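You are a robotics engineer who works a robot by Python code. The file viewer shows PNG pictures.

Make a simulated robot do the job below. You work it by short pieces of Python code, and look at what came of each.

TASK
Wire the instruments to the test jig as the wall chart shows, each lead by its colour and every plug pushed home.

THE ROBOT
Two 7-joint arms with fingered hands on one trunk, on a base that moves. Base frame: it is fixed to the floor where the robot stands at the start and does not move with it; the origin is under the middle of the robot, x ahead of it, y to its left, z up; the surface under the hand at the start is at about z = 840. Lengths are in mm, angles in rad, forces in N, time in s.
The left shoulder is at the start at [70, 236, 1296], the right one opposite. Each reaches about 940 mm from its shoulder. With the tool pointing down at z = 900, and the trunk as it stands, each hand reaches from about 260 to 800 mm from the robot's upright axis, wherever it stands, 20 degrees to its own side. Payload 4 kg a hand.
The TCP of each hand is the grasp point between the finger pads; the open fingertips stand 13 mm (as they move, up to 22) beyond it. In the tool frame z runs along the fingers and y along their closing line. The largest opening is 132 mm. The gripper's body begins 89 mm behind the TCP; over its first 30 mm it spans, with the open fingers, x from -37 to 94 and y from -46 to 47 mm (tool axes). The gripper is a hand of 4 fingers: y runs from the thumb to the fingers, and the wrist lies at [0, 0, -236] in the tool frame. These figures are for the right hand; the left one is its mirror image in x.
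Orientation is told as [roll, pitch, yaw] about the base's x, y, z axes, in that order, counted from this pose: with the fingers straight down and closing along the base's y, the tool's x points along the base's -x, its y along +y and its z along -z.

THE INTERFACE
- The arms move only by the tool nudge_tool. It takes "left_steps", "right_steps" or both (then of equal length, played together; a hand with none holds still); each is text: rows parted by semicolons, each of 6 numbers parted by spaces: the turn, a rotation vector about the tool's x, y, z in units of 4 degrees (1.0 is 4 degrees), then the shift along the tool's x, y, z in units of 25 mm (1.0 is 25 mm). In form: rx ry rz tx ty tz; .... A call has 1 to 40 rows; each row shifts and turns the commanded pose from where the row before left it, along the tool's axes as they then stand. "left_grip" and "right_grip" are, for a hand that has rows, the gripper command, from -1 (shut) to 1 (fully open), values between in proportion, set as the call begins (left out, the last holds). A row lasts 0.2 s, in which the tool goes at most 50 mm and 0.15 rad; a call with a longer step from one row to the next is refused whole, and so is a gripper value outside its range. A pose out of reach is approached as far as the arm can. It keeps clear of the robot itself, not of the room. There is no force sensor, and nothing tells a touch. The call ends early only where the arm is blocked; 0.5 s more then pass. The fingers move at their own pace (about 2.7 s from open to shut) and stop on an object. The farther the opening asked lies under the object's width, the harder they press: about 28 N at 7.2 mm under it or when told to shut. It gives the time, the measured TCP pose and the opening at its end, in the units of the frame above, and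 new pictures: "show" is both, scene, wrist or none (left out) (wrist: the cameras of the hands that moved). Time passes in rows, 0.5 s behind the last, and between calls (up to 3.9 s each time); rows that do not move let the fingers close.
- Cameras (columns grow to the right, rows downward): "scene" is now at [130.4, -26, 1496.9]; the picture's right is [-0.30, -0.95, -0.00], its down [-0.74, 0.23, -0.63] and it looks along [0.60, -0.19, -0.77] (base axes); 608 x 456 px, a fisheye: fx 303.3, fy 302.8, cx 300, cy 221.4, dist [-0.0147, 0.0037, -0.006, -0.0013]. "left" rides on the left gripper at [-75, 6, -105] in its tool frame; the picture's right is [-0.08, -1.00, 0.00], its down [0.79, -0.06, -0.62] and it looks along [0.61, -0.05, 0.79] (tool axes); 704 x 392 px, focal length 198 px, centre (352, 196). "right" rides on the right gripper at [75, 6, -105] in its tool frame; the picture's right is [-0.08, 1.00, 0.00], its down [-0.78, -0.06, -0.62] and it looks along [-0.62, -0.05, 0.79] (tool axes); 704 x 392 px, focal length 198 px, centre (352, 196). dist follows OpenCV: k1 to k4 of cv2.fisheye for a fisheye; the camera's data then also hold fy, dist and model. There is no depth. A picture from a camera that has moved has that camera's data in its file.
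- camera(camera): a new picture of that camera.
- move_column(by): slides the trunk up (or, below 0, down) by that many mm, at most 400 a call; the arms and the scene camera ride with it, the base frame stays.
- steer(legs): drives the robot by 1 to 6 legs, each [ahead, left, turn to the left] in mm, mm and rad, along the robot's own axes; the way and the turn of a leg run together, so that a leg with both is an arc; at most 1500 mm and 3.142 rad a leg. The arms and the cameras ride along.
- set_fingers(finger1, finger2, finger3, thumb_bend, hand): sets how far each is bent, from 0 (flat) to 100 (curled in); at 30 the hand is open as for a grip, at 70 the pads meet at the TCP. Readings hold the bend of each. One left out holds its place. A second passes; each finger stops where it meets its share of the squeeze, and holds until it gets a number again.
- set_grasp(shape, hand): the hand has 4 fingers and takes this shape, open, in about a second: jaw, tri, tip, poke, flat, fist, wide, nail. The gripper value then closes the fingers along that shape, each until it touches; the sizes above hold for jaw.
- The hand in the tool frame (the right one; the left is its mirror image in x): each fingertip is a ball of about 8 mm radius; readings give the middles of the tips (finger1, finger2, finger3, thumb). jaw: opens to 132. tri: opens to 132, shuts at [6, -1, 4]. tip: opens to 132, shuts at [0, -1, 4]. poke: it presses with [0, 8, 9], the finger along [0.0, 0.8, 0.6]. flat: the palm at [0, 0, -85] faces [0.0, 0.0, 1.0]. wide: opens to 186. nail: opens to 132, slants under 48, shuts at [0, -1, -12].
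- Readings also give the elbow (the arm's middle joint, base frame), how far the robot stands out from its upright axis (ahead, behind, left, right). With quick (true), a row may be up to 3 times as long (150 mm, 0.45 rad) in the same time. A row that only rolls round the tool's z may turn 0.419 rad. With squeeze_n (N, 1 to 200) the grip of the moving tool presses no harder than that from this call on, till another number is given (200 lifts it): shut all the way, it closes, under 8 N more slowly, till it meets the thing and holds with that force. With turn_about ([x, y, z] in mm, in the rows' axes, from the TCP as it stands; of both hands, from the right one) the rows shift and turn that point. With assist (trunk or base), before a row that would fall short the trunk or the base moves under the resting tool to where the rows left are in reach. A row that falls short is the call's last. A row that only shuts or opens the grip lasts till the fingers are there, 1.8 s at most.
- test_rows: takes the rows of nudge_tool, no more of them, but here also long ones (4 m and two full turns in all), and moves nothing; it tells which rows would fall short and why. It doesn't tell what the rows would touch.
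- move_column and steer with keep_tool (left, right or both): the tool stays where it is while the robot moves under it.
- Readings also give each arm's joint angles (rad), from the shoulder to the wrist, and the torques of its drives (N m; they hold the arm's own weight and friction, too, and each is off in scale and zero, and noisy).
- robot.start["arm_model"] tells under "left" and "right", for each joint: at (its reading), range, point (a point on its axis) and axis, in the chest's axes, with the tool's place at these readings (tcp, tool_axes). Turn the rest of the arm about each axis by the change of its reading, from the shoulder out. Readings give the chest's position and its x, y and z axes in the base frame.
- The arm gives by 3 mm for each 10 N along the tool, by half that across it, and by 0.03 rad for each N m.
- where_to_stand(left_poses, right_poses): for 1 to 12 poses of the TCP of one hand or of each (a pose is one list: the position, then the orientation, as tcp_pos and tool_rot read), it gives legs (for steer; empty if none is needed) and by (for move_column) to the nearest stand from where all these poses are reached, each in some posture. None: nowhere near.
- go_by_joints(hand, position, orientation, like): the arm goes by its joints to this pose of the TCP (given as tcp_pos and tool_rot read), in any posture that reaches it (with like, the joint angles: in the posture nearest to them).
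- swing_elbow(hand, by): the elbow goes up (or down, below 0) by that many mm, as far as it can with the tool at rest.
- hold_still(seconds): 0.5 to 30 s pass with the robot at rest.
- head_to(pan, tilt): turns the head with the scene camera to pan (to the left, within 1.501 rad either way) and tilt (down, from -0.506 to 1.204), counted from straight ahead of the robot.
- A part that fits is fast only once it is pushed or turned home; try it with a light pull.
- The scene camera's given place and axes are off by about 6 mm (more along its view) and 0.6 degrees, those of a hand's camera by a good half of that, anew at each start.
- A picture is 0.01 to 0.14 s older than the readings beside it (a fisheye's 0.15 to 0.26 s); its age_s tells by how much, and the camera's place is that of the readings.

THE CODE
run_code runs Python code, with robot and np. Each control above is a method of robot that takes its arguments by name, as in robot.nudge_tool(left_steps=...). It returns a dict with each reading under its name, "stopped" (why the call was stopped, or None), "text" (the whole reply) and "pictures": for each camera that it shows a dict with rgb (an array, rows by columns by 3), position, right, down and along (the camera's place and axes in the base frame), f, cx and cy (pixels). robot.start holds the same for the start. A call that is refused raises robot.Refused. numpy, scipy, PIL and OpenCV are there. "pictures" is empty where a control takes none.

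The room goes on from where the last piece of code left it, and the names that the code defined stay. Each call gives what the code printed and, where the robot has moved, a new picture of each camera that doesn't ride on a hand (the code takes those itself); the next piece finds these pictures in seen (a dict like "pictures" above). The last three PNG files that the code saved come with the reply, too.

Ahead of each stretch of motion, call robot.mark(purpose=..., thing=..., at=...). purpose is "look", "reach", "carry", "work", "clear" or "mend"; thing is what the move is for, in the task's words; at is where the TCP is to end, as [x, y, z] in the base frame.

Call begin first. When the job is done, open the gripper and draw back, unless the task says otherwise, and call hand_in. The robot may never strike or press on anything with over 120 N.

Request:
begin()

```text
The code runs in /workdir/runs/start0.
time_s: 0.0
left_tcp_pos: [407.6, 56.8, 1220.4]
left_tool_rot: [0.001, 0.002, 0.0]
left_opening: 131.7
left_shape: jaw
left_bend: [30.0, 30.0, 30.0, 30.0]
left_fingertips: [[-22.7, 74.6, 4.3], [0.2, 73.9, 5.4], [22.7, 74.3, 5.3], [0.4, -76.1, 4.2]]
left_joint angles: [2.356, 0.387, -1.714, 1.988, -1.415, 0.726, -1.536]
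left_joint torques: [12.98, 1.34, 8.01, -4.31, 0.15, -0.14, -0.1]
left_elbow: [308.9, 336.4, 1526.0]
right_tcp_pos: [376.8, -406.6, 1104.9]
right_tool_rot: [0.0, 0.002, -0.001]
right_opening: 131.8
right_shape: jaw
right_bend: [30.0, 30.0, 30.0, 30.0]
right_fingertips: [[22.9, 73.6, 5.0], [0.3, 74.4, 5.1], [-23.1, 74.4, 5.1], [-0.5, -74.9, 3.8]]
right_joint angles: [-0.113, 2.068, 0.229, 2.234, -1.319, 0.44, 0.808]
right_joint torques: [9.01, 11.51, 6.48, -4.1, -0.13, 0.01, -0.07]
right_elbow: [121.0, -536.0, 1461.8]
trunk travel left (down, up): [-775.0, 165.0]
robot x, y, heading: [2.0, -2.3, 0.005]
stands out: [507.0, 288.0, 400.0, 624.0]
chest position: [4.2, -2.4, 1296.0]
chest axes: [[1.0, 0.0, -0.0026], [0.0, 1.0, 0.0012], [0.0026, -0.0012, 1.0]]
head pan, tilt: [-0.307, 0.881]
at 0 s; pictures: scene
```

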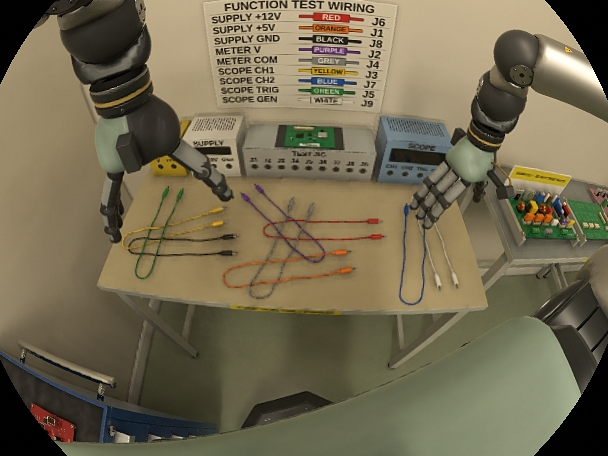

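```python
from PIL import Image
import cv2, json
print({k:v for k,v in robot.start.items() if k not in('pictures','text')})
def save(p,name,scale=1,crop=None):
    im=Image.fromarray(p['rgb'])
    if crop: im=im.crop(crop)
    if scale!=1: im=im.resize((int(im.width*scale),int(im.height*scale)),Image.LANCZOS)
    im.save(name)
P={}
for c in ['scene','left','right']:
    r=robot.camera(camera=c)
    P[c]=r['pictures'][c]
    print(c,{k:v for k,v in P[c].items() if k!='rgb'})
save(P['scene'],'s.png',2.5)
save(P['left'],'l.png',2)
save(P['right'],'r.png',2)
```

```text
{'stopped': None, 'time_s': 0.0, 'left_tcp_pos': [407.6, 56.8, 1220.4], 'left_tool_rot': [0.001, 0.002, 0.0], 'left_opening': 131.7, 'left_shape': 'jaw', 'left_bend': [30.0, 30.0, 30.0, 30.0], 'left_fingertips': [[-22.7, 74.6, 4.3], [0.2, 73.9, 5.4], [22.7, 74.3, 5.3], [0.4, -76.1, 4.2]], 'left_joint angles': [2.356, 0.387, -1.714, 1.988, -1.415, 0.726, -1.536], 'left_joint torques': [12.98, 1.34, 8.01, -4.31, 0.15, -0.14, -0.1], 'left_elbow': [308.9, 336.4, 1526.0], 'right_tcp_pos': [376.8, -406.6, 1104.9], 'right_tool_rot': [0.0, 0.002, -0.001], 'right_opening': 131.8, 'right_shape': 'jaw', 'right_bend': [30.0, 30.0, 30.0, 30.0], 'right_fingertips': [[22.9, 73.6, 5.0], [0.3, 74.4, 5.1], [-23.1, 74.4, 5.1], [-0.5, -74.9, 3.8]], 'right_joint angles': [-0.113, 2.068, 0.229, 2.234, -1.319, 0.44, 0.808], 'right_joint torques': [9.01, 11.51, 6.48, -4.1, -0.13, 0.01, -0.07], 'right_elbow': [121.0, -536.0, 1461.8], 'trunk travel left (down, up)': [-775.0, 165.0], 'robot x, y, heading': [2.0, -2.3, 0.005], 'stands out': [507.0, 288.0, 400.0, 624.0], 'chest position': [4.2, -2.4, 1296.0], 'chest axes': [[1.0, 0.0, -0.0026], [0.0, 1.0, 0.0012], [0.0026, -0.0012, 1.0]], 'head pan, tilt': [-0.307, 0.881], 'arm_model':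 {'left': {'at': [2.35707, 0.38816, -1.71374, 1.98863, -1.41529, 0.72658, -1.53537], 'range': [[-1.15192, 2.96706], [-0.40143, 2.56563], [-2.56563, 2.56563], [0.03491, 2.51327], [-1.46608, 1.46608], [-2.00713, 2.00713], [-3.00197, 3.00197]], 'point': [[66.6, 163.9, 0.2], [66.6, 237.1, 0.2], [134.6, 276.6, 68.6], [304.7, 340.1, 233.4], [347.3, 61.7, 222.3], [399.7, 59.8, 163.9], [399.9, 59.7, 108.9]], 'axis': [[0.0, -1.0, 0.0012], [-0.7095, 0.0009, 0.7047], [-0.6523, -0.3793, -0.6563], [0.6643, 0.131, -0.7359], [-0.7443, 0.0251, -0.6674], [0.0348, 0.9994, -0.0012], [-0.0042, 0.0014, 1.0]], 'slides': [False, False, False, False, False, False, False], 'tcp': [400.7, 59.4, -72.5], 'tool_axes': [[-1.0, -0.0006, -0.0042], [-0.0006, 1.0, -0.0014], [0.0042, -0.0014, -1.0]]}, 'right': {'at': [-0.11414, 2.06891, 0.22829, 2.23437, -1.31947, 0.43965, 0.80791], 'range': [[-1.15192, 2.96706], [-0.40143, 2.56563], [-2.56563, 2.56563], [0.03491, 2.51327], [-1.46608, 1.46608], [-2.00713, 2.00713], [-3.00197, 3.00197]], 'point': [[66.6, -160.7, 0.7], [66.6, -233.9, 0.7], [72.2, -325.4, 50.3], [116.2, -535.5, 168.8], [346.0, -379.7, 119.8], [370.4, -402.9, 49.0], [370.7, -403.0, -6.0]], 'axis': [[0.0, -1.0, 0.0012], [-0.9938, 0.0001, 0.1113], [0.0532, -0.8779, 0.4759], [-0.1297, 0.4664, 0.875], [0.6518, -0.6249, 0.4297], [0.6915, 0.7224, 0.0016], [0.0043, -0.0019, -1.0]], 'slides': [False, False, False, False, False, False, False], 'tcp': [371.5, -403.4, -187.4], 'tool_axes': [[-1.0, 0.0006, -0.0043], [0.0006, 1.0, -0.0019], [0.0043, -0.0019, -1.0]]}}}
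scene {'position': array([ 130.4,  -26. , 1496.9]), 'right': array([-3.018e-01, -9.534e-01, -4.000e-04]), 'down': array([-0.7378,  0.2339, -0.6332]), 'along': array([ 0.6038, -0.1908, -0.774 ]), 'f': 303.3, 'cx': 300.0, 'cy': 221.4, 'fy': 302.8, 'dist': array([-0.0147,  0.0037, -0.006 , -0.0013]), 'model': 'fisheye', 'age_s': 0.167}
left {'position': array([ 481.4,   62.5, 1325.6]), 'right': array([ 0.0792, -0.9968, -0.0017]), 'down': array([-0.7841, -0.0633,  0.6174]), 'along': array([-0.6156, -0.0476, -0.7867]), 'f': 198.1, 'cx': 352.0, 'cy': 196.0, 'age_s': 0.035}
right {'position': array([ 303.1, -399.2, 1209.5]), 'right': array([ 7.820e-02,  9.969e-01, -1.000e-04]), 'down': array([ 0.7852, -0.0615,  0.6162]), 'along': array([ 0.6144, -0.0482, -0.7876]), 'f': 198.1, 'cx': 352.0, 'cy': 196.0, 'age_s': 0.044}
at 0 s; pictures: s.png, l.png, r.png
```

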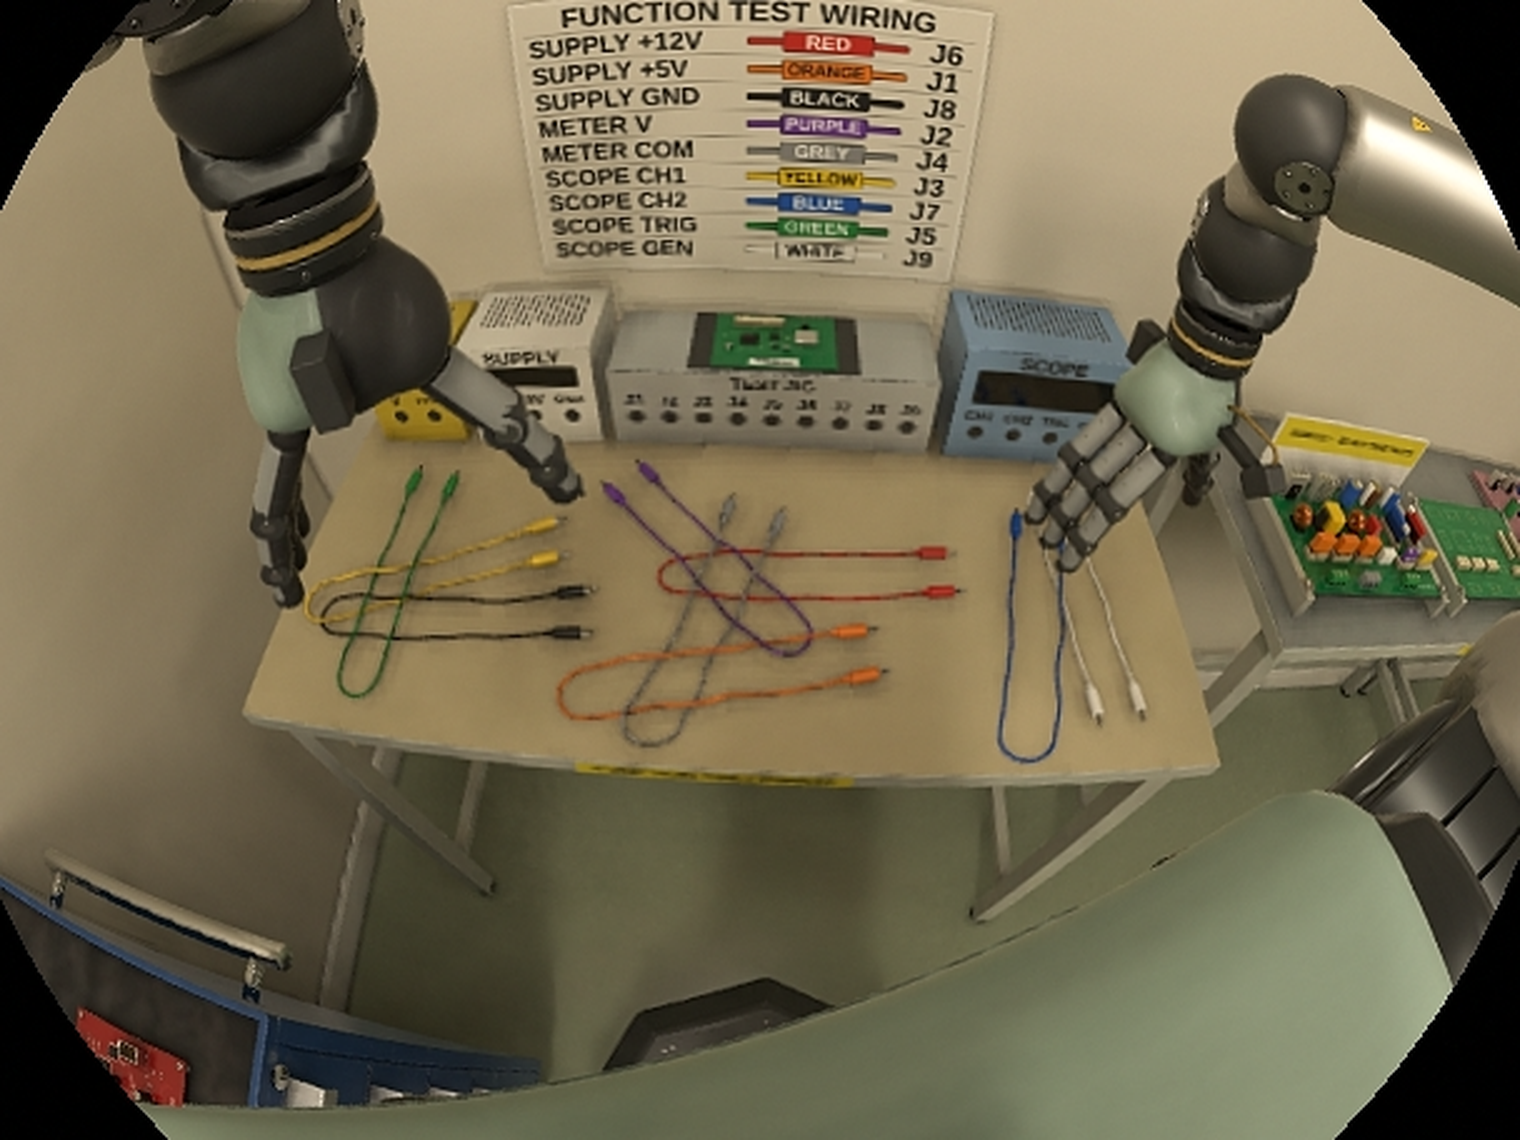

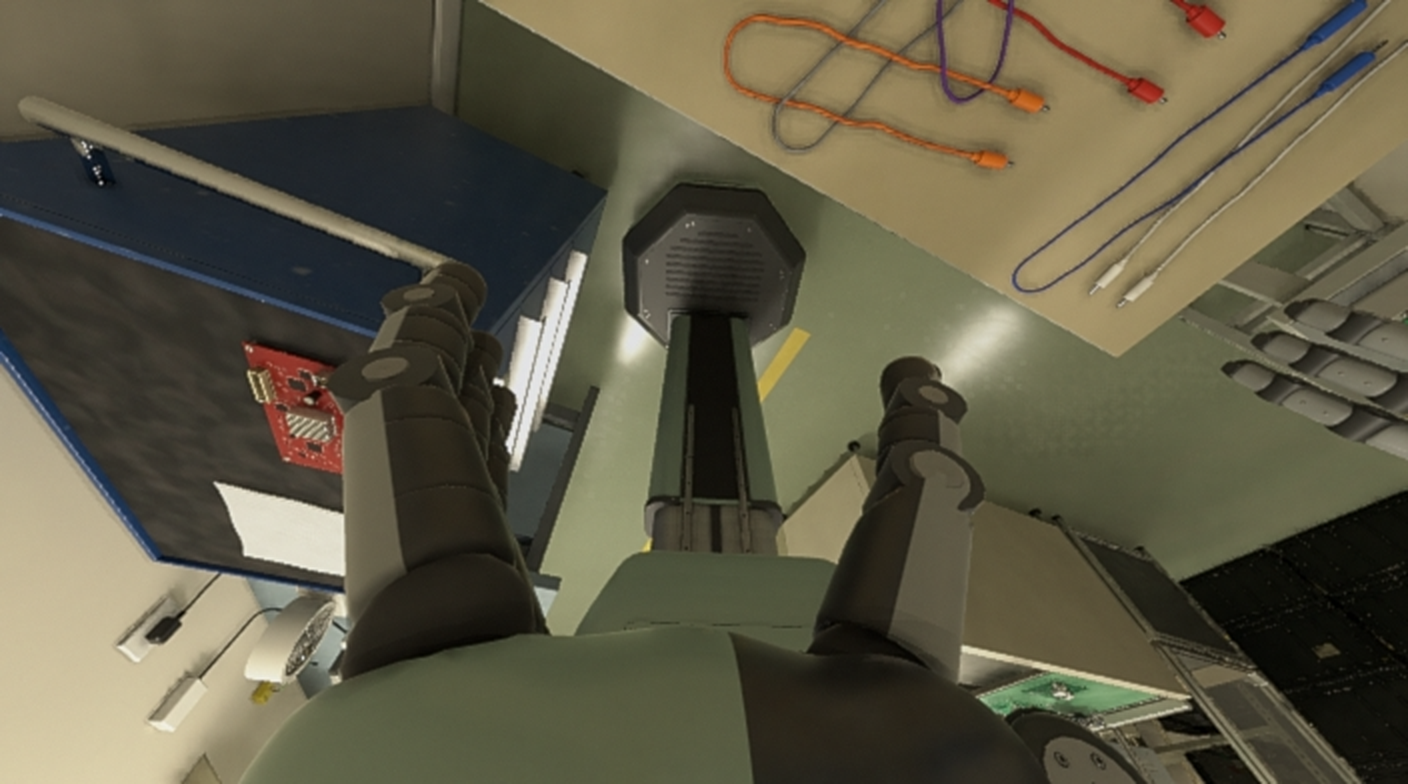

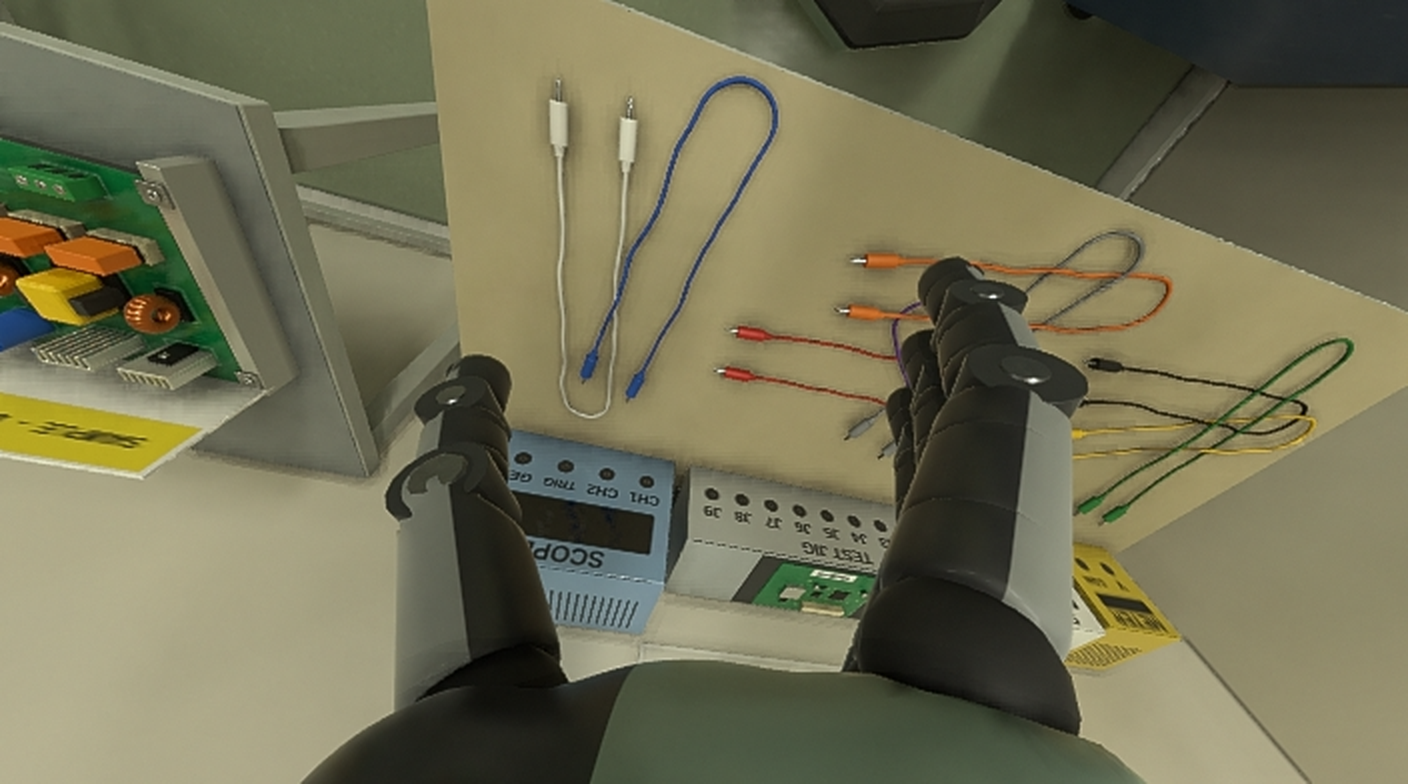

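```python
import os, pickle
from scipy.spatial.transform import Rotation as Rot
def ray(p,u,v):
    u=np.asarray(u,float);v=np.asarray(v,float)
    x=(u-p['cx'])/p['f']; y=(v-p['cy'])/p.get('fy',p['f'])
    if p.get('model')=='fisheye':
        td=np.hypot(x,y); k=p['dist']; t=td.copy()
        for i in range(10):
            t=t-(t*(1+k[0]*t**2+k[1]*t**4+k[2]*t**6+k[3]*t**8)-td)/(1+3*k[0]*t**2+5*k[1]*t**4+7*k[2]*t**6+9*k[3]*t**8)
        s=np.sin(t)/np.maximum(td,1e-9); d=np.stack([x*s,y*s,np.cos(t)],-1)
    else:
        d=np.stack([x,y,np.ones_like(x)],-1); d/=np.linalg.norm(d,axis=-1,keepdims=True)
    M=np.array([p['right'],p['down'],p['along']])
    return d@M
def proj(p,X):
    X=np.asarray(X,float)
    M=np.array([p['right'],p['down'],p['along']])
    c=(X-p['position'])@M.T
    if p.get('model')=='fisheye':
        r=np.hypot(c[...,0],c[...,1]); t=np.arctan2(r,c[...,2]); k=p['dist']
        td=t*(1+k[0]*t**2+k[1]*t**4+k[2]*t**6+k[3]*t**8); s=td/np.maximum(r,1e-9)
        return np.stack([p['cx']+p['f']*c[...,0]*s,p['cy']+p['fy']*c[...,1]*s],-1)
    z=np.where(c[...,2]>1e-6,c[...,2],1e-6)
    return np.stack([p['cx']+p['f']*c[...,0]/z,p['cy']+p['f']*c[...,1]/z],-1)
def onz(p,u,v,z):
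    d=ray(p,u,v); t=(z-p['position'][2])/d[...,2]
    return p['position']+d*np.asarray(t)[...,None]
def tri(obs):
    A=np.zeros((3,3));b=np.zeros(3)
    for p,u,v in obs:
        d=ray(p,u,v);M=np.eye(3)-np.outer(d,d);A+=M;b+=M@p['position']
    X=np.linalg.solve(A,b)
    return X,[np.round(proj(p,X)-[u,v],1) for p,u,v in obs]
def warp(p,O,ex,ey,w,h,res=1.0):
    i,j=np.meshgrid(np.arange(int(w/res)),np.arange(int(h/res)))
    X=np.array(O)+i[...,None]*res*np.array(ex)+j[...,None]*res*np.array(ey)
    uv=proj(p,X).astype(np.float32)
    return cv2.remap(p['rgb'],uv[...,0],uv[...,1],cv2.INTER_CUBIC)
s=P['scene'];r_=P['right'];l_=P['left']
def S(u,v): return (s,(u+.5)/2.5-.5,(v+.5)/2.5-.5)
def R_(u,v): return (r_,(u+.5)/2-.5,(v+.5)/2-.5)
def L_(u,v): return (l_,(u+.5)/2-.5,(v+.5)/2-.5)
for n,o in dict(red1=[S(933,552),R_(736,374),L_(1205,20)],red2=[S(940,592),R_(750,333),L_(1145,90)],or2=[S(863,675),R_(884,261),L_(990,159)],wh=[S(1136,695),R_(558,124),L_(1137,291)],J9=[S(907,427),R_(712,493)],J5=[S(772,420),R_(827,516)],ch1=[S(975,432),R_(646,481)],V=[S(402,415),R_(1108,568)],corner=[S(1219,764),L_(1118,356)]).items():
    print(n,tri(o))
print([onz(*S(u,v),840) for u,v in [(246,712),(1219,764),(620,441),(930,450)]])
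```

```text
red1 (array([ 565.91785319, -380.83449314,  846.70646411]), [array([0.9, 3.5]), array([1.5, 1.1]), array([ 7.2, -5. ])])
red2 (array([ 514.45673595, -364.5919928 ,  846.30712319]), [array([1. , 3.2]), array([1.7, 1.1]), array([ 5.2, -3.6])])
or2 (array([ 446.1707401 , -242.60987302,  850.13554744]), [array([0.4, 2.8]), array([1.5, 1. ]), array([ 3.1, -2.3])])
wh (array([ 320.9325276 , -506.55854491,  853.34874699]), [array([0.2, 3.1]), array([2.7, 1.4]), array([ 4.9, -0.9])])
J9 (array([ 746.64698889, -425.69139555,  873.93116064]), [array([-0.3,  2.1]), array([-0.7,  2.4])])
J5 (array([ 803.53627136, -265.57559639,  878.60615338]), [array([-0.3,  1.8]), array([-0.4,  2. ])])
ch1 (array([ 719.29420593, -512.35037504,  869.44573544]), [array([-0.4,  1.9]), array([-0.8,  2.3])])
V (array([979.05910298, 204.64925791, 882.57792304]), [array([-0.2,  2. ]), array([-0.2,  2.2])])
corner (array([ 217.91644893, -565.32030893,  840.9770647 ]), [array([-1. ,  1.7]), array([ 2.6, -0. ])])
[array([595.39724897, 423.29733802, 840.        ]), array([ 220.838946  , -572.19313483,  840.        ]), array([876.30263906, -83.2028984 , 840.        ]), array([ 739.6296349 , -462.93006953,  840.        ])]
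at 0 s; pictures: none, as the robot has not moved
```

```python
th=-0.3596
ea=np.array([np.cos(th),np.sin(th),0]);el=np.array([-np.sin(th),np.cos(th),0]);ez=np.array([0,0,1.])
def W(a,l,z): return a*ea+l*el+z*ez
def T(X): X=np.asarray(X); return np.array([X@ea,X@el,X[...,2]]).T
def avg(cam,n=6):
    ps=[robot.camera(camera=cam)['pictures'][cam] for i in range(n)]
    p=dict(ps[-1]); p['rgb']=np.mean([q['rgb'].astype(float) for q in ps],0).round().astype(np.uint8); return p
s=avg('scene',8); r_=avg('right',8); l_=avg('left',4)
S0,R0,L0=s,r_,l_
def top(p,name,z=846,a0=380,a1=900,l0=-480,l1=640,res=0.75,grid=50):
    im=warp(p,W(a1,l1,z),-el,-ea,l1-l0,a1-a0,res).copy()
    if grid:
      for l in range(int(np.ceil(l0/grid))*grid,int(l1),grid):
        x=int((l1-l)/res); cv2.line(im,(x,0),(x,8),(255,0,0),1); cv2.putText(im,str(l),(x-12,20),0,0.38,(255,0,0),1)
      for a in range(int(np.ceil(a0/grid))*grid,int(a1),grid):
        y=int((a1-a)/res); cv2.line(im,(0,y),(8,y),(255,0,0),1); cv2.putText(im,str(a),(10,y+4),0,0.38,(255,0,0),1)
    if name: Image.fromarray(im).save(name)
    return im
top(s,'t1.png');top(r_,'t2.png')
save(s,'c.png',5,(140,0,460,200))
```

```text
at 0 s; pictures: t1.png, t2.png, c.png
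```

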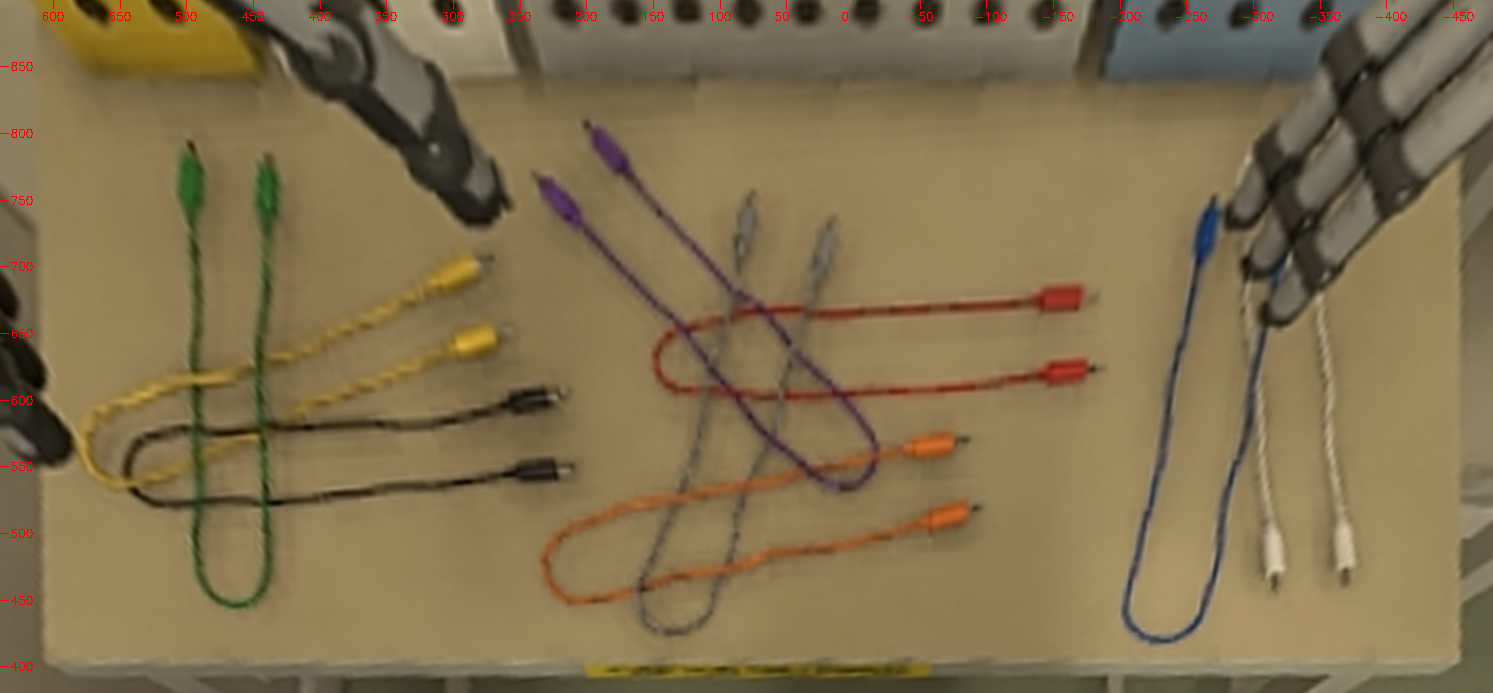

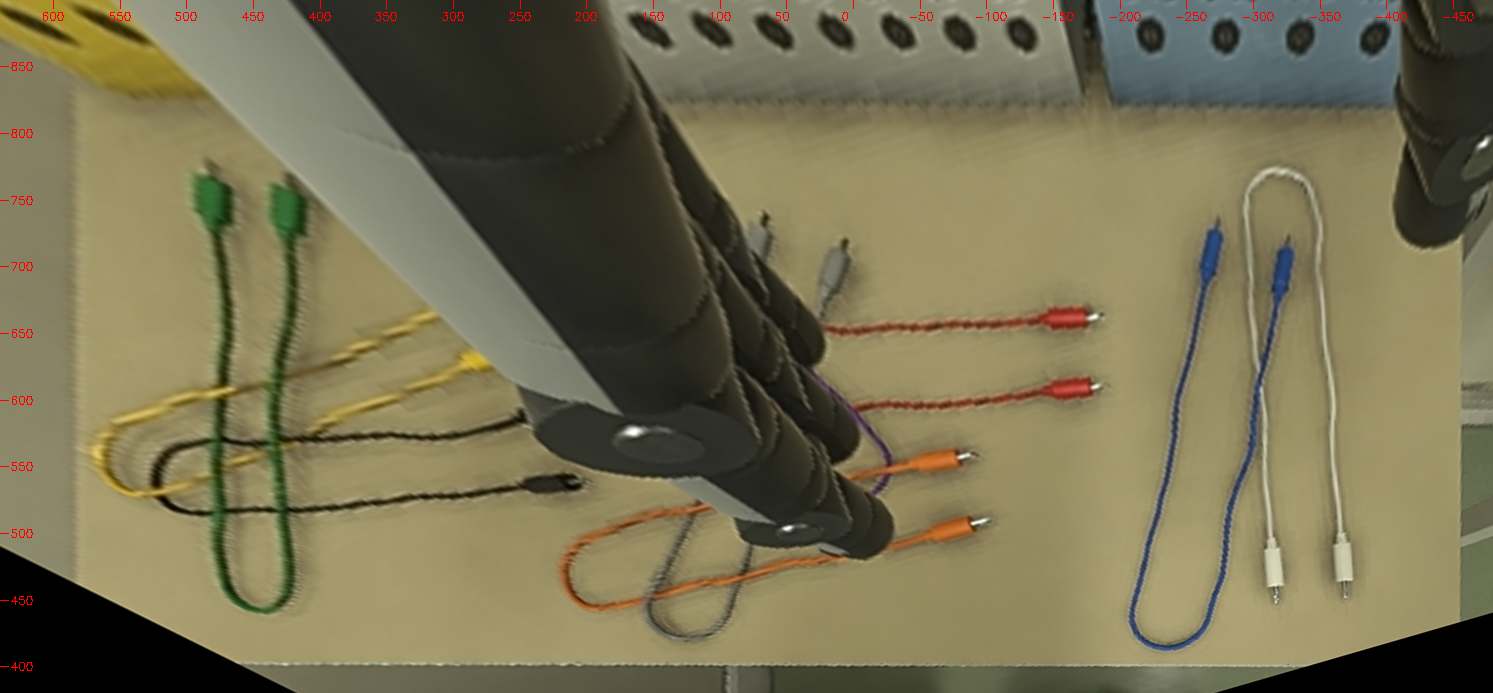

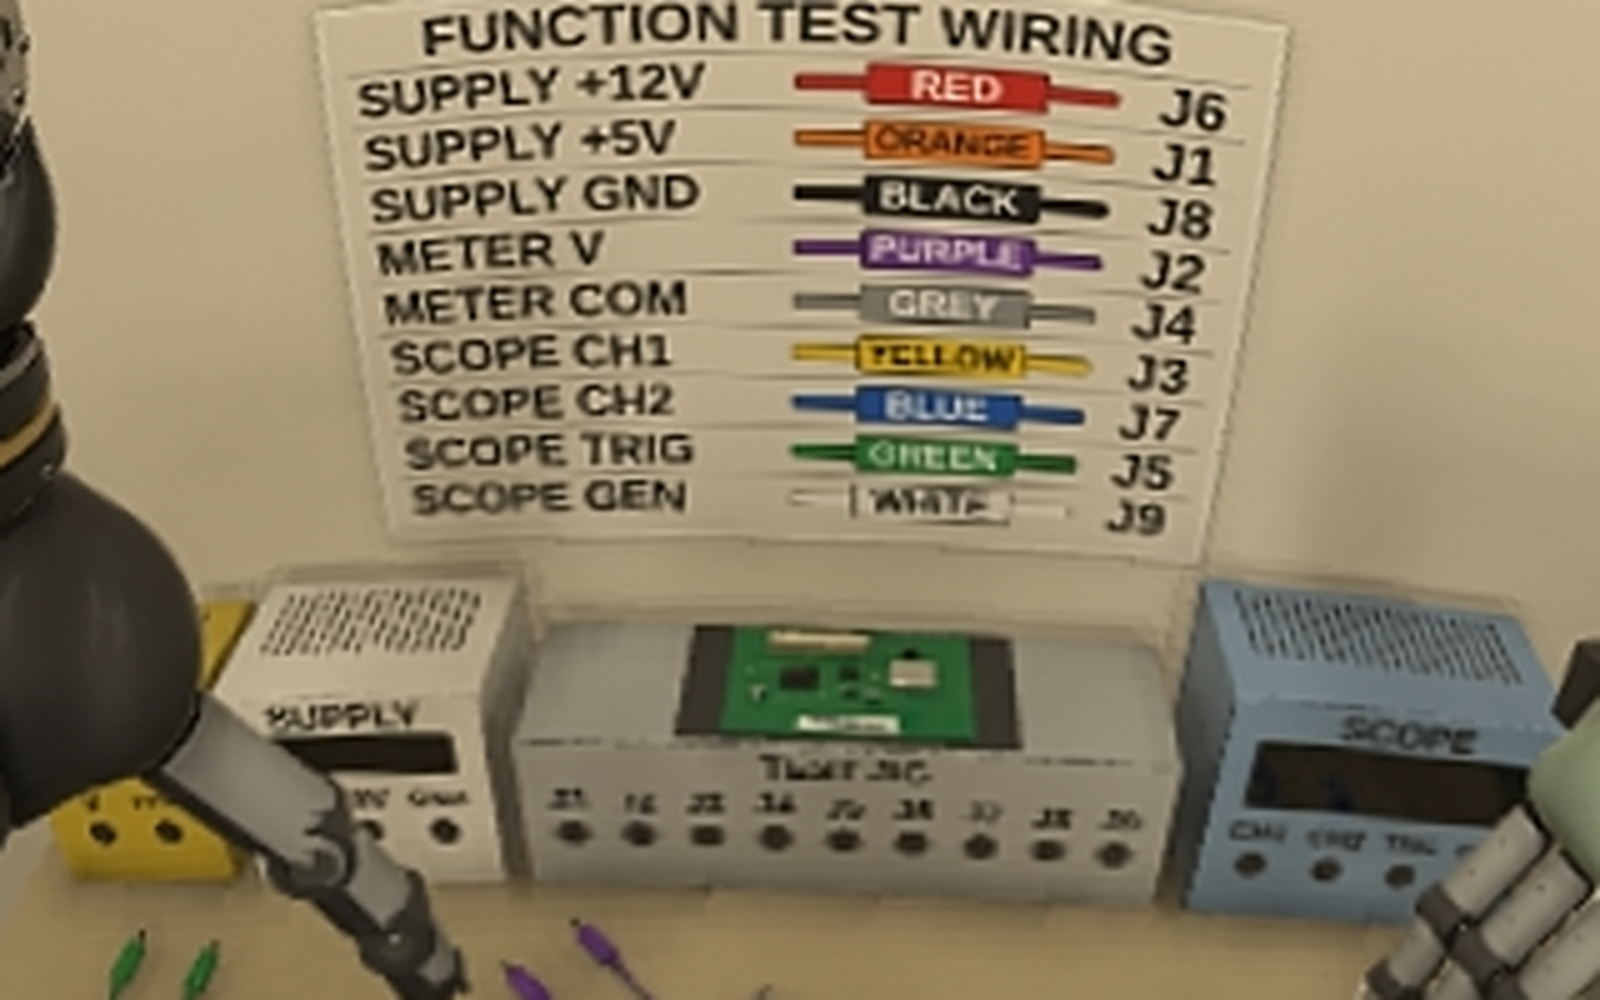

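```python
print('cart', [np.round(onz(*L_(u,v),z)) for u,v,z in [(605,190,100),(430,105,100),(490,350,800),(625,240,200),(805,258,200),(680,185,200),(760,185,200)]])
print('cart top', tri([S(265,1015),L_(487,350)]), tri([S(283,955),L_(450,272)]), tri([S(50,858),L_(25,105)]))
print('base', tri([S(767,978),L_(760,185)]),tri([S(640,1012),L_(680,185)]))
AM=robot.start['arm_model']
def fk(hand,q,chest=None,full=False):
    m=AM[hand];R=np.eye(3);t=np.zeros(3);pts=[]
    for i in range(7):
        p=np.array(m['point'][i]);ax=np.array(m['axis'][i]);ax=ax/np.linalg.norm(ax)
        pts.append((R@p+t,R@ax))
        Ri=Rot.from_rotvec(ax*(q[i]-m['at'][i])).as_matrix()
        t=t+R@(p-Ri@p);R=R@Ri
    pos=R@np.array(m['tcp'])+t;Rt=R@np.array(m['tool_axes']).T
    if chest is not None:
        c,C=chest; pos=c+C@pos;Rt=C@Rt;pts=[(c+C@p,C@a) for p,a in pts]
    return (pos,Rt,pts) if full else (pos,Rt)
R_DOWN=np.diag([-1.,1,-1])
def rpy2R(r): return Rot.from_euler('xyz',r).as_matrix()@R_DOWN
def R2rpy(R): return Rot.from_matrix(R@R_DOWN).as_euler('xyz')
for h in ['left','right']:
    print(fk(h,np.zeros(7),full=True))
save(R0,'c.png',5,(420,100,704,280))
save(L0,'c2.png',5,(340,0,704,180))
save(S0,'c3.png',6,(100,170,400,310))
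```

```text
cart [array([220., 324., 100.]), array([381., 747., 100.]), array([127., 370., 800.]), array([119., 257., 200.]), array([ 109., -253.,  200.]), array([269., 110., 200.]), array([285., -94., 200.])]
cart top (array([227.83635383, 302.33259729, 963.16295941]), [array([10.3, -0.2]), array([-10.4,   2.8])]) (array([293.16614497, 336.26457427, 899.75531228]), [array([2.2, 0.2]), array([-2.6,  0.2])]) (array([417.78399743, 678.93997357, 891.61217663]), [array([2.5, 1.4]), array([-9.2, -1.2])])
base (array([ 279.11084695, -100.29500255,  161.7072044 ]), [array([-0.2,  0.3]), array([ 0.3, -0.2])]) (array([273.32240549, 112.09785314, 225.86102014]), [array([ 0.7, -0.2]), array([-0.6, -0. ])])
(array([  69.06394849,  235.95785552, -942.36677914]), array([[ 3.13426164e-05,  9.99998061e-01,  2.48676305e-03],
       [ 1.00000844e+00, -2.28297526e-05, -1.05681157e-03],
       [-1.05757605e-03,  2.48928705e-03, -1.00000615e+00]]), [(array([ 66.6, 163.9,   0.2]), array([ 0.        , -0.99999928,  0.0012    ])), (array([6.66620578e+01, 2.37099820e+02, 4.99936003e-02]), array([9.99996828e-01, 5.73819617e-05, 2.51814627e-03])), (array([  66.91554983,  236.9426317 , -104.17438471]), array([-0.00254734,  0.00119077,  0.99999605])), (array([  98.91290669,  236.62321363, -347.28211212]), array([-1.61095342e-06, -9.99999338e-01,  1.15075077e-03])), (array([  68.35948733,  236.30355457, -627.48010709]), array([9.99996578e-01, 1.21292603e-05, 2.61604208e-03])), (array([  68.4919603 ,  236.22171188, -705.96517415]), array([-6.59363968e-06, -9.99999384e-01,  1.10978736e-03])), (array([  68.65891276,  236.18765206, -760.96536476]), array([-0.00248674,  0.0010568 ,  0.99999635]))])
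(array([  69.08897759, -235.05700472, -941.68282402]), array([[-9.22743631e-05,  9.99998230e-01,  2.74118333e-03],
       [ 1.00000877e+00,  1.03556813e-04, -1.13784461e-03],
       [-1.13695998e-03,  2.73846245e-03, -1.00000665e+00]]), [(array([  66.6, -160.7,    0.7]), array([ 0.        , -0.99999928,  0.0012    ])), (array([  66.61000429, -233.89999931,    0.70057157]), array([-9.99996592e-01, -3.66919170e-05, -2.61029632e-03])), (array([  66.93602773, -234.03457848, -103.5282421 ]), array([ 0.00260062, -0.00124908, -0.99999584])), (array([  98.93793398, -234.31323673, -346.6250548 ]), array([ 1.55895649e-05, -9.99999293e-01,  1.18922608e-03])), (array([  68.31039838, -234.63206434, -626.88302955]), array([-9.99996498e-01, -1.44167845e-05, -2.64655094e-03])), (array([  68.53904379, -234.7208378 , -705.28060503]), array([ 3.19474439e-05, -9.99999353e-01,  1.13703391e-03])), (array([  68.6470521 , -234.83058122, -760.28129857]), array([ 0.00274115, -0.00113783, -0.9999956 ]))])
at 0 s; pictures: c.png, c2.png, c3.png
```

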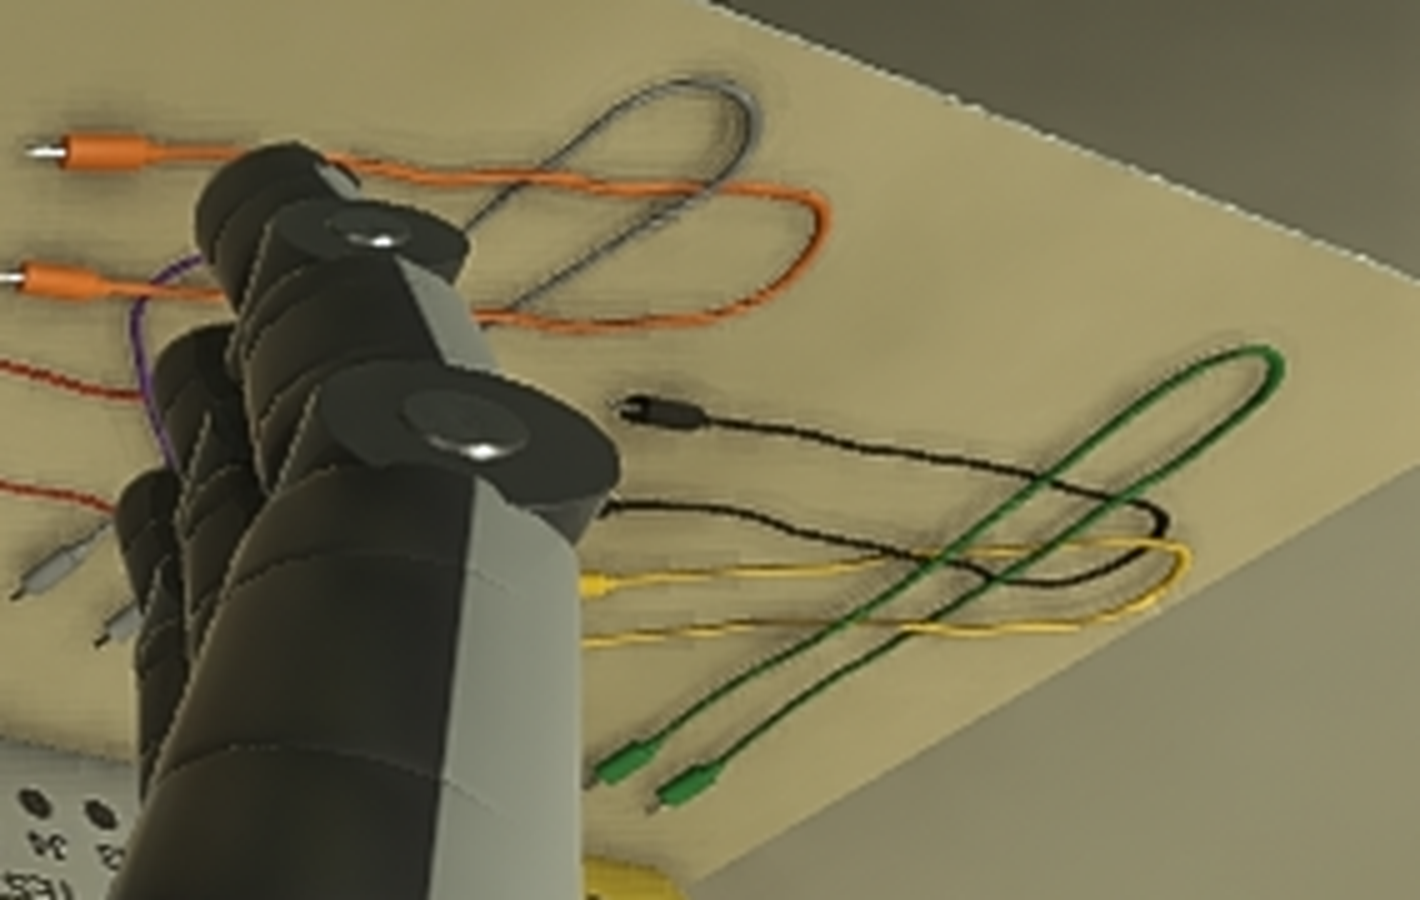

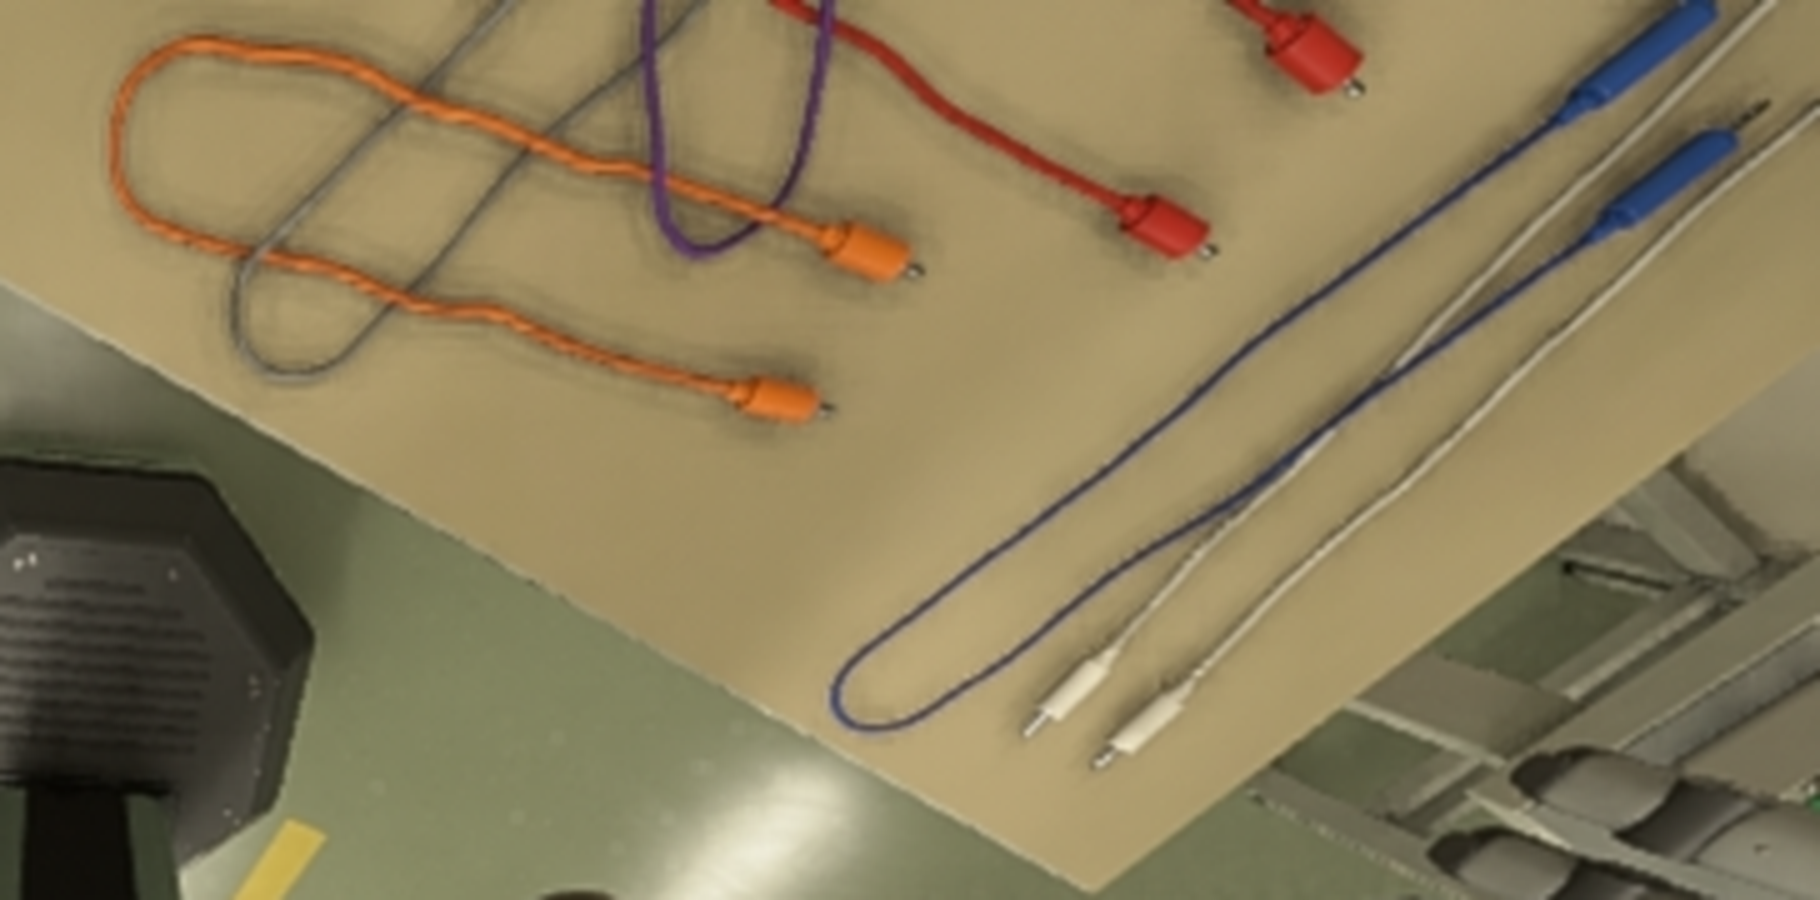

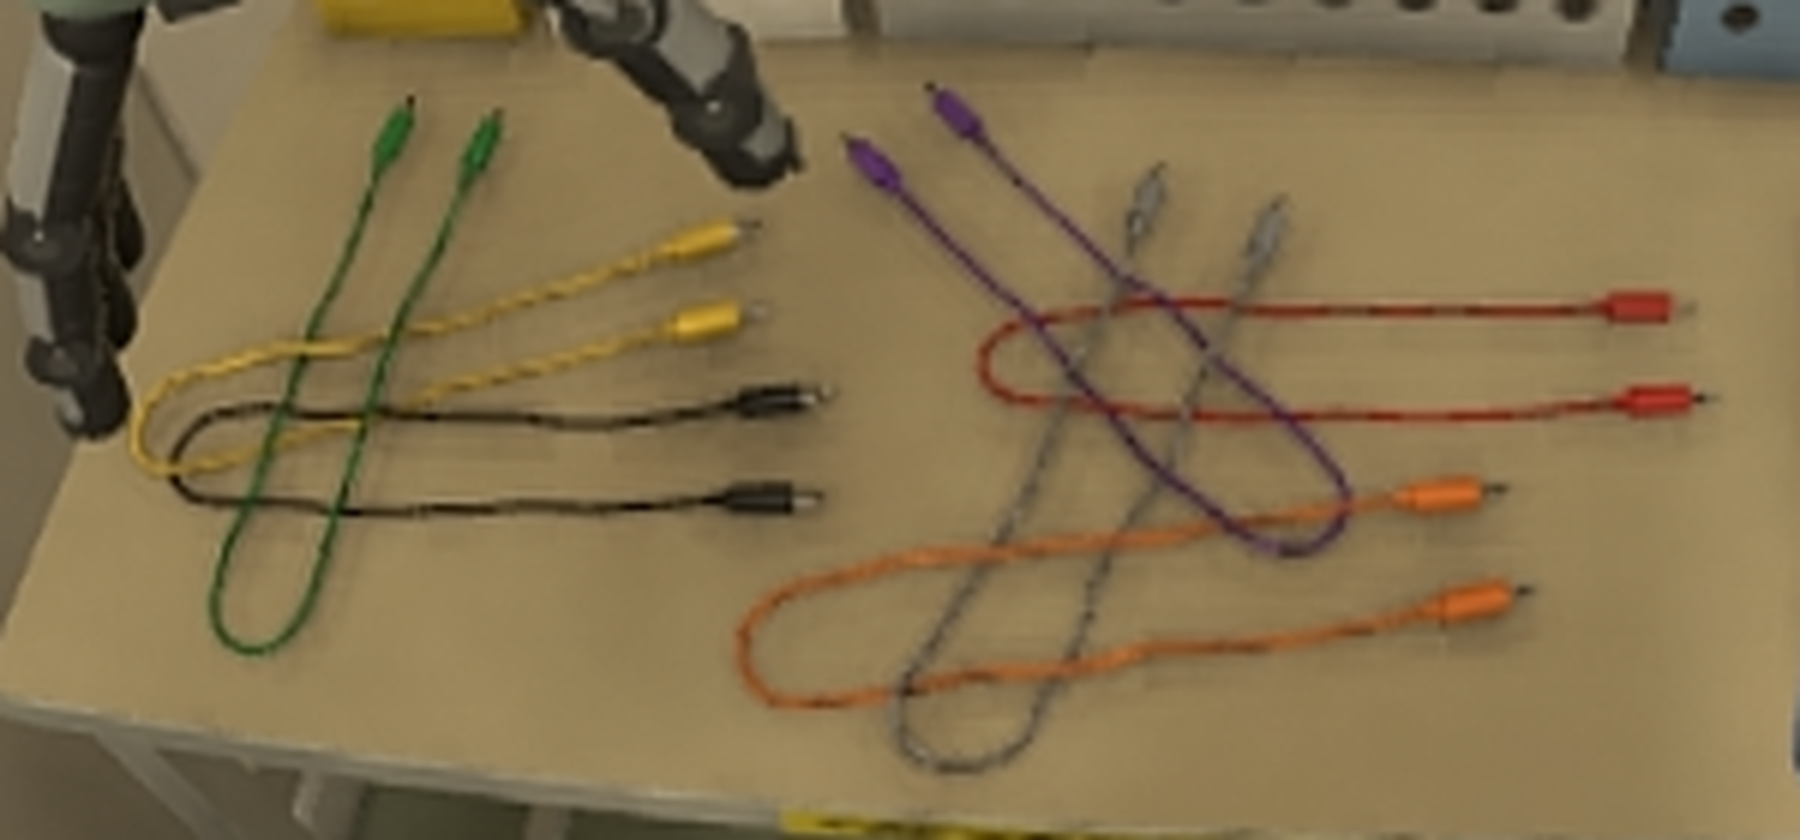

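```python
from scipy.optimize import least_squares
def toolR(hand,psi,phi):
    psi=np.radians(psi);phi=np.radians(phi)
    d=np.cos(psi)*ea+np.sin(psi)*el
    z=np.sin(phi)*d-np.cos(phi)*ez; x=-np.cos(phi)*d-np.sin(phi)*ez
    if hand=='left': x=-x
    return np.stack([x,np.cross(z,x),z],1)
def ik(hand,pos,R,chest,q0,wreg=0.02,marg=0.05,qref=None):
    rg=np.array(AM[hand]['range']);lo=rg[:,0]+marg;hi=rg[:,1]-marg
    q0=np.clip(q0,lo+1e-3,hi-1e-3); qr=q0 if qref is None else qref
    def f(q):
        p,Rt=fk(hand,q,chest)
        return np.r_[(p-pos)/10,Rot.from_matrix(Rt@R.T).as_rotvec()*30,wreg*(q-qr)]
    r=least_squares(f,q0,bounds=(lo,hi),max_nfev=60)
    return r.x,np.linalg.norm(r.fun[:6])
def chest_at(a,l,z,hd=None):
    hd=th if hd is None else hd
    return (W(a,l,z),Rot.from_euler('z',hd).as_matrix())
plugs=dict(gr1=(755,490,0),gr2=(750,432,0),ye1=(690,290,-72),ye2=(638,280,-75),bk1=(595,238,-82),bk2=(543,230,-86),pu1=(745,215,42),pu2=(780,175,42),gy1=(720,72,-10),gy2=(700,12,-15),rd1=(665,-160,-88),rd2=(612,-162,-86),or1=(558,-63,-80),or2=(505,-77,-78),bl1=(712,-266,-10),bl2=(698,-320,-10),wh1=(475,-315,-176),wh2=(482,-367,-177))
socks=dict(V=535,COM=485,P12=395,GND=290,J1=200,J5=33,J9=-138,CH1=-228,GEN=-393)
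qR=np.array(robot.start['right_joint angles']);qL=np.array(robot.start['left_joint angles'])
import time
t0=time.time()
for st in [(150,40,1296)]:
  ch=chest_at(*st)
  for h in ['right','left']:
    seeds=[np.array([0.5,1.2,0.2,1.5,-0.8,0.0,0.0]),np.array([1.0,.5,0.,1.0,0,-1.0,1.5]),np.array([1.0,.5,0.,1.0,0,-1.0,-1.5])]
    for n,(a,l,psi) in list(plugs.items())+[(k,(810,v,0)) for k,v in socks.items()]:
        best=min([ik(h,W(a,l,848 if a!=810 else 875),toolR(h,psi,25),ch,sd,qref=np.array([.5,.8,0,1.5,0,0,0])) for sd in seeds],key=lambda r:(round(r[1],1),abs(r[0][6])))
        print(h,n,np.round(best[0],2),round(best[1],2))
print(time.time()-t0)
```

```text
right gr1 [ 0.85 -0.35 -1.28  0.95 -0.44 -1.    0.18] 17.73
right gr2 [ 0.83 -0.35 -1.22  0.94 -0.45 -1.08  0.13] 13.27
right ye1 [ 0.63 -0.35 -1.07  1.1   0.09 -1.78  0.61] 11.09
right ye2 [ 0.59 -0.35 -1.15  1.17  0.22 -1.89  0.6 ] 9.29
right bk1 [ 0.56 -0.35 -1.15  1.17  0.25 -1.96  0.7 ] 5.89
right bk2 [ 0.48 -0.35 -1.17  1.21  0.19 -1.96  0.86] 5.77
right pu1 [ 0.88 -0.12 -0.97  1.04 -1.02 -0.92 -0.3 ] 0.0
right pu2 [ 0.88 -0.07 -0.89  1.   -1.01 -0.9  -0.42] 0.0
right gy1 [ 0.47  0.01 -0.78  1.54 -0.35 -1.62 -0.29] 0.0
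right gy2 [ 0.37  0.12 -0.71  1.71 -0.31 -1.67 -0.3 ] 0.0
right rd1 [ 0.35  0.25 -0.58  1.67  0.   -1.96  0.43] 3.13
right rd2 [ 0.2   0.34 -0.59  1.87  0.   -1.96  0.45] 4.07
right or1 [ 0.2   0.3  -0.85  1.93  0.   -1.96  0.61] 5.93
right or2 [ 0.1   0.42 -0.89  2.11  0.   -1.96  0.66] 6.1
right bl1 [ 0.48  0.78 -0.55  1.77 -1.35 -0.93  0.53] 0.0
right bl2 [ 0.42  0.94 -0.54  1.8  -1.23 -0.81  0.44] 0.0
right wh1 [-0.27  0.07  0.25  2.06 -0.   -1.96  1.25] 10.83
right wh2 [-0.19  0.11  0.35  1.96  0.   -1.96  1.15] 10.55
right V [ 0.95 -0.35 -1.29  0.9  -0.48 -0.88  0.25] 22.44
right COM [ 0.95 -0.35 -1.25  0.88 -0.5  -0.93  0.22] 18.7
right P12 [ 0.93 -0.35 -1.14  0.84 -0.54 -1.04  0.13] 12.2
right GND [ 0.92 -0.35 -0.97  0.78 -0.56 -1.17 -0.02] 4.98
right J1 [ 0.93 -0.31 -0.85  0.77 -0.65 -1.26 -0.06] 0.0
right J5 [ 0.65 -0.01 -0.52  1.3  -0.87 -1.45 -0.19] 0.0
right J9 [ 0.79  0.44 -0.68  1.41 -1.35 -1.    0.33] 0.0
right CH1 [ 0.77  0.63 -0.68  1.44 -1.28 -0.84  0.23] 0.0
right GEN [ 0.73  0.86 -0.58  1.28 -1.17 -0.59 -0.1 ] 0.0
left gr1 [ 0.53  0.98 -0.54  1.46 -1.09 -0.54 -0.05] 0.0
left gr2 [ 0.53  0.93 -0.57  1.57 -1.13 -0.64  0.08] 0.0
left ye1 [ 0.73  0.88 -0.82  1.56 -1.3  -0.17 -0.87] 0.0
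left ye2 [ 0.62  0.97 -0.78  1.76 -1.28 -0.18 -0.82] 0.0
left bk1 [ 0.62  0.96 -0.85  1.9  -1.27 -0.2  -0.79] 0.0
left bk2 [ 0.54  1.04 -0.86  2.06 -1.24 -0.22 -0.78] 0.0
left pu1 [ 0.39  0.2  -0.5   1.64 -0.29 -1.73 -0.11] 0.0
left pu2 [ 0.52  0.14 -0.6   1.46 -0.2  -1.69 -0.13] 0.0
left gy1 [ 0.38  0.03 -0.39  1.62 -1.19 -1.49 -0.14] 0.0
left gy2 [ 0.35 -0.01 -0.53  1.64 -0.87 -1.51 -0.41] 0.0
left rd1 [ 1.02 -0.09 -1.2   1.04 -1.2  -0.43 -0.71] 0.0
left rd2 [ 0.95 -0.03 -1.23  1.29 -1.23 -0.53 -0.52] 0.0
left or1 [ 0.83  0.27 -1.21  1.77 -1.31 -0.62 -0.26] 0.0
left or2 [ 0.79  0.24 -1.27  1.89 -1.34 -0.73 -0.09] 0.0
left bl1 [ 0.77 -0.35 -1.12  0.98 -0.5  -1.22 -0.08] 5.1
left bl2 [ 0.76 -0.35 -1.2   1.02 -0.46 -1.17 -0.03] 8.67
left wh1 [ 0.2  -0.35 -1.15  1.52  0.85 -1.96  2.06] 16.19
left wh2 [ 0.07 -0.35 -1.11  1.55  0.35 -1.74  2.47] 20.6
left V [ 0.75  0.9  -0.56  1.14 -1.14 -0.5  -0.24] 0.0
left COM [ 0.73  0.87 -0.58  1.26 -1.16 -0.58 -0.12] 0.0
left P12 [ 0.73  0.76 -0.6   1.39 -1.23 -0.72  0.07] 0.0
left GND [ 0.76  0.58 -0.65  1.44 -1.31 -0.89  0.25] 0.0
left J1 [ 0.78  0.38 -0.67  1.39 -1.36 -1.05  0.35] 0.0
left J5 [ 0.67 -0.03 -0.56  1.27 -0.85 -1.44 -0.18] 0.0
left J9 [ 0.93 -0.35 -0.86  0.73 -0.54 -1.26 -0.15] 0.4
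left CH1 [ 0.92 -0.35 -1.01  0.8  -0.56 -1.15  0.01] 6.37
left GEN [ 0.94 -0.35 -1.23  0.88 -0.51 -0.94  0.2 ] 18.01
25.144912719726562
at 0 s; pictures: none, as the robot has not moved
```

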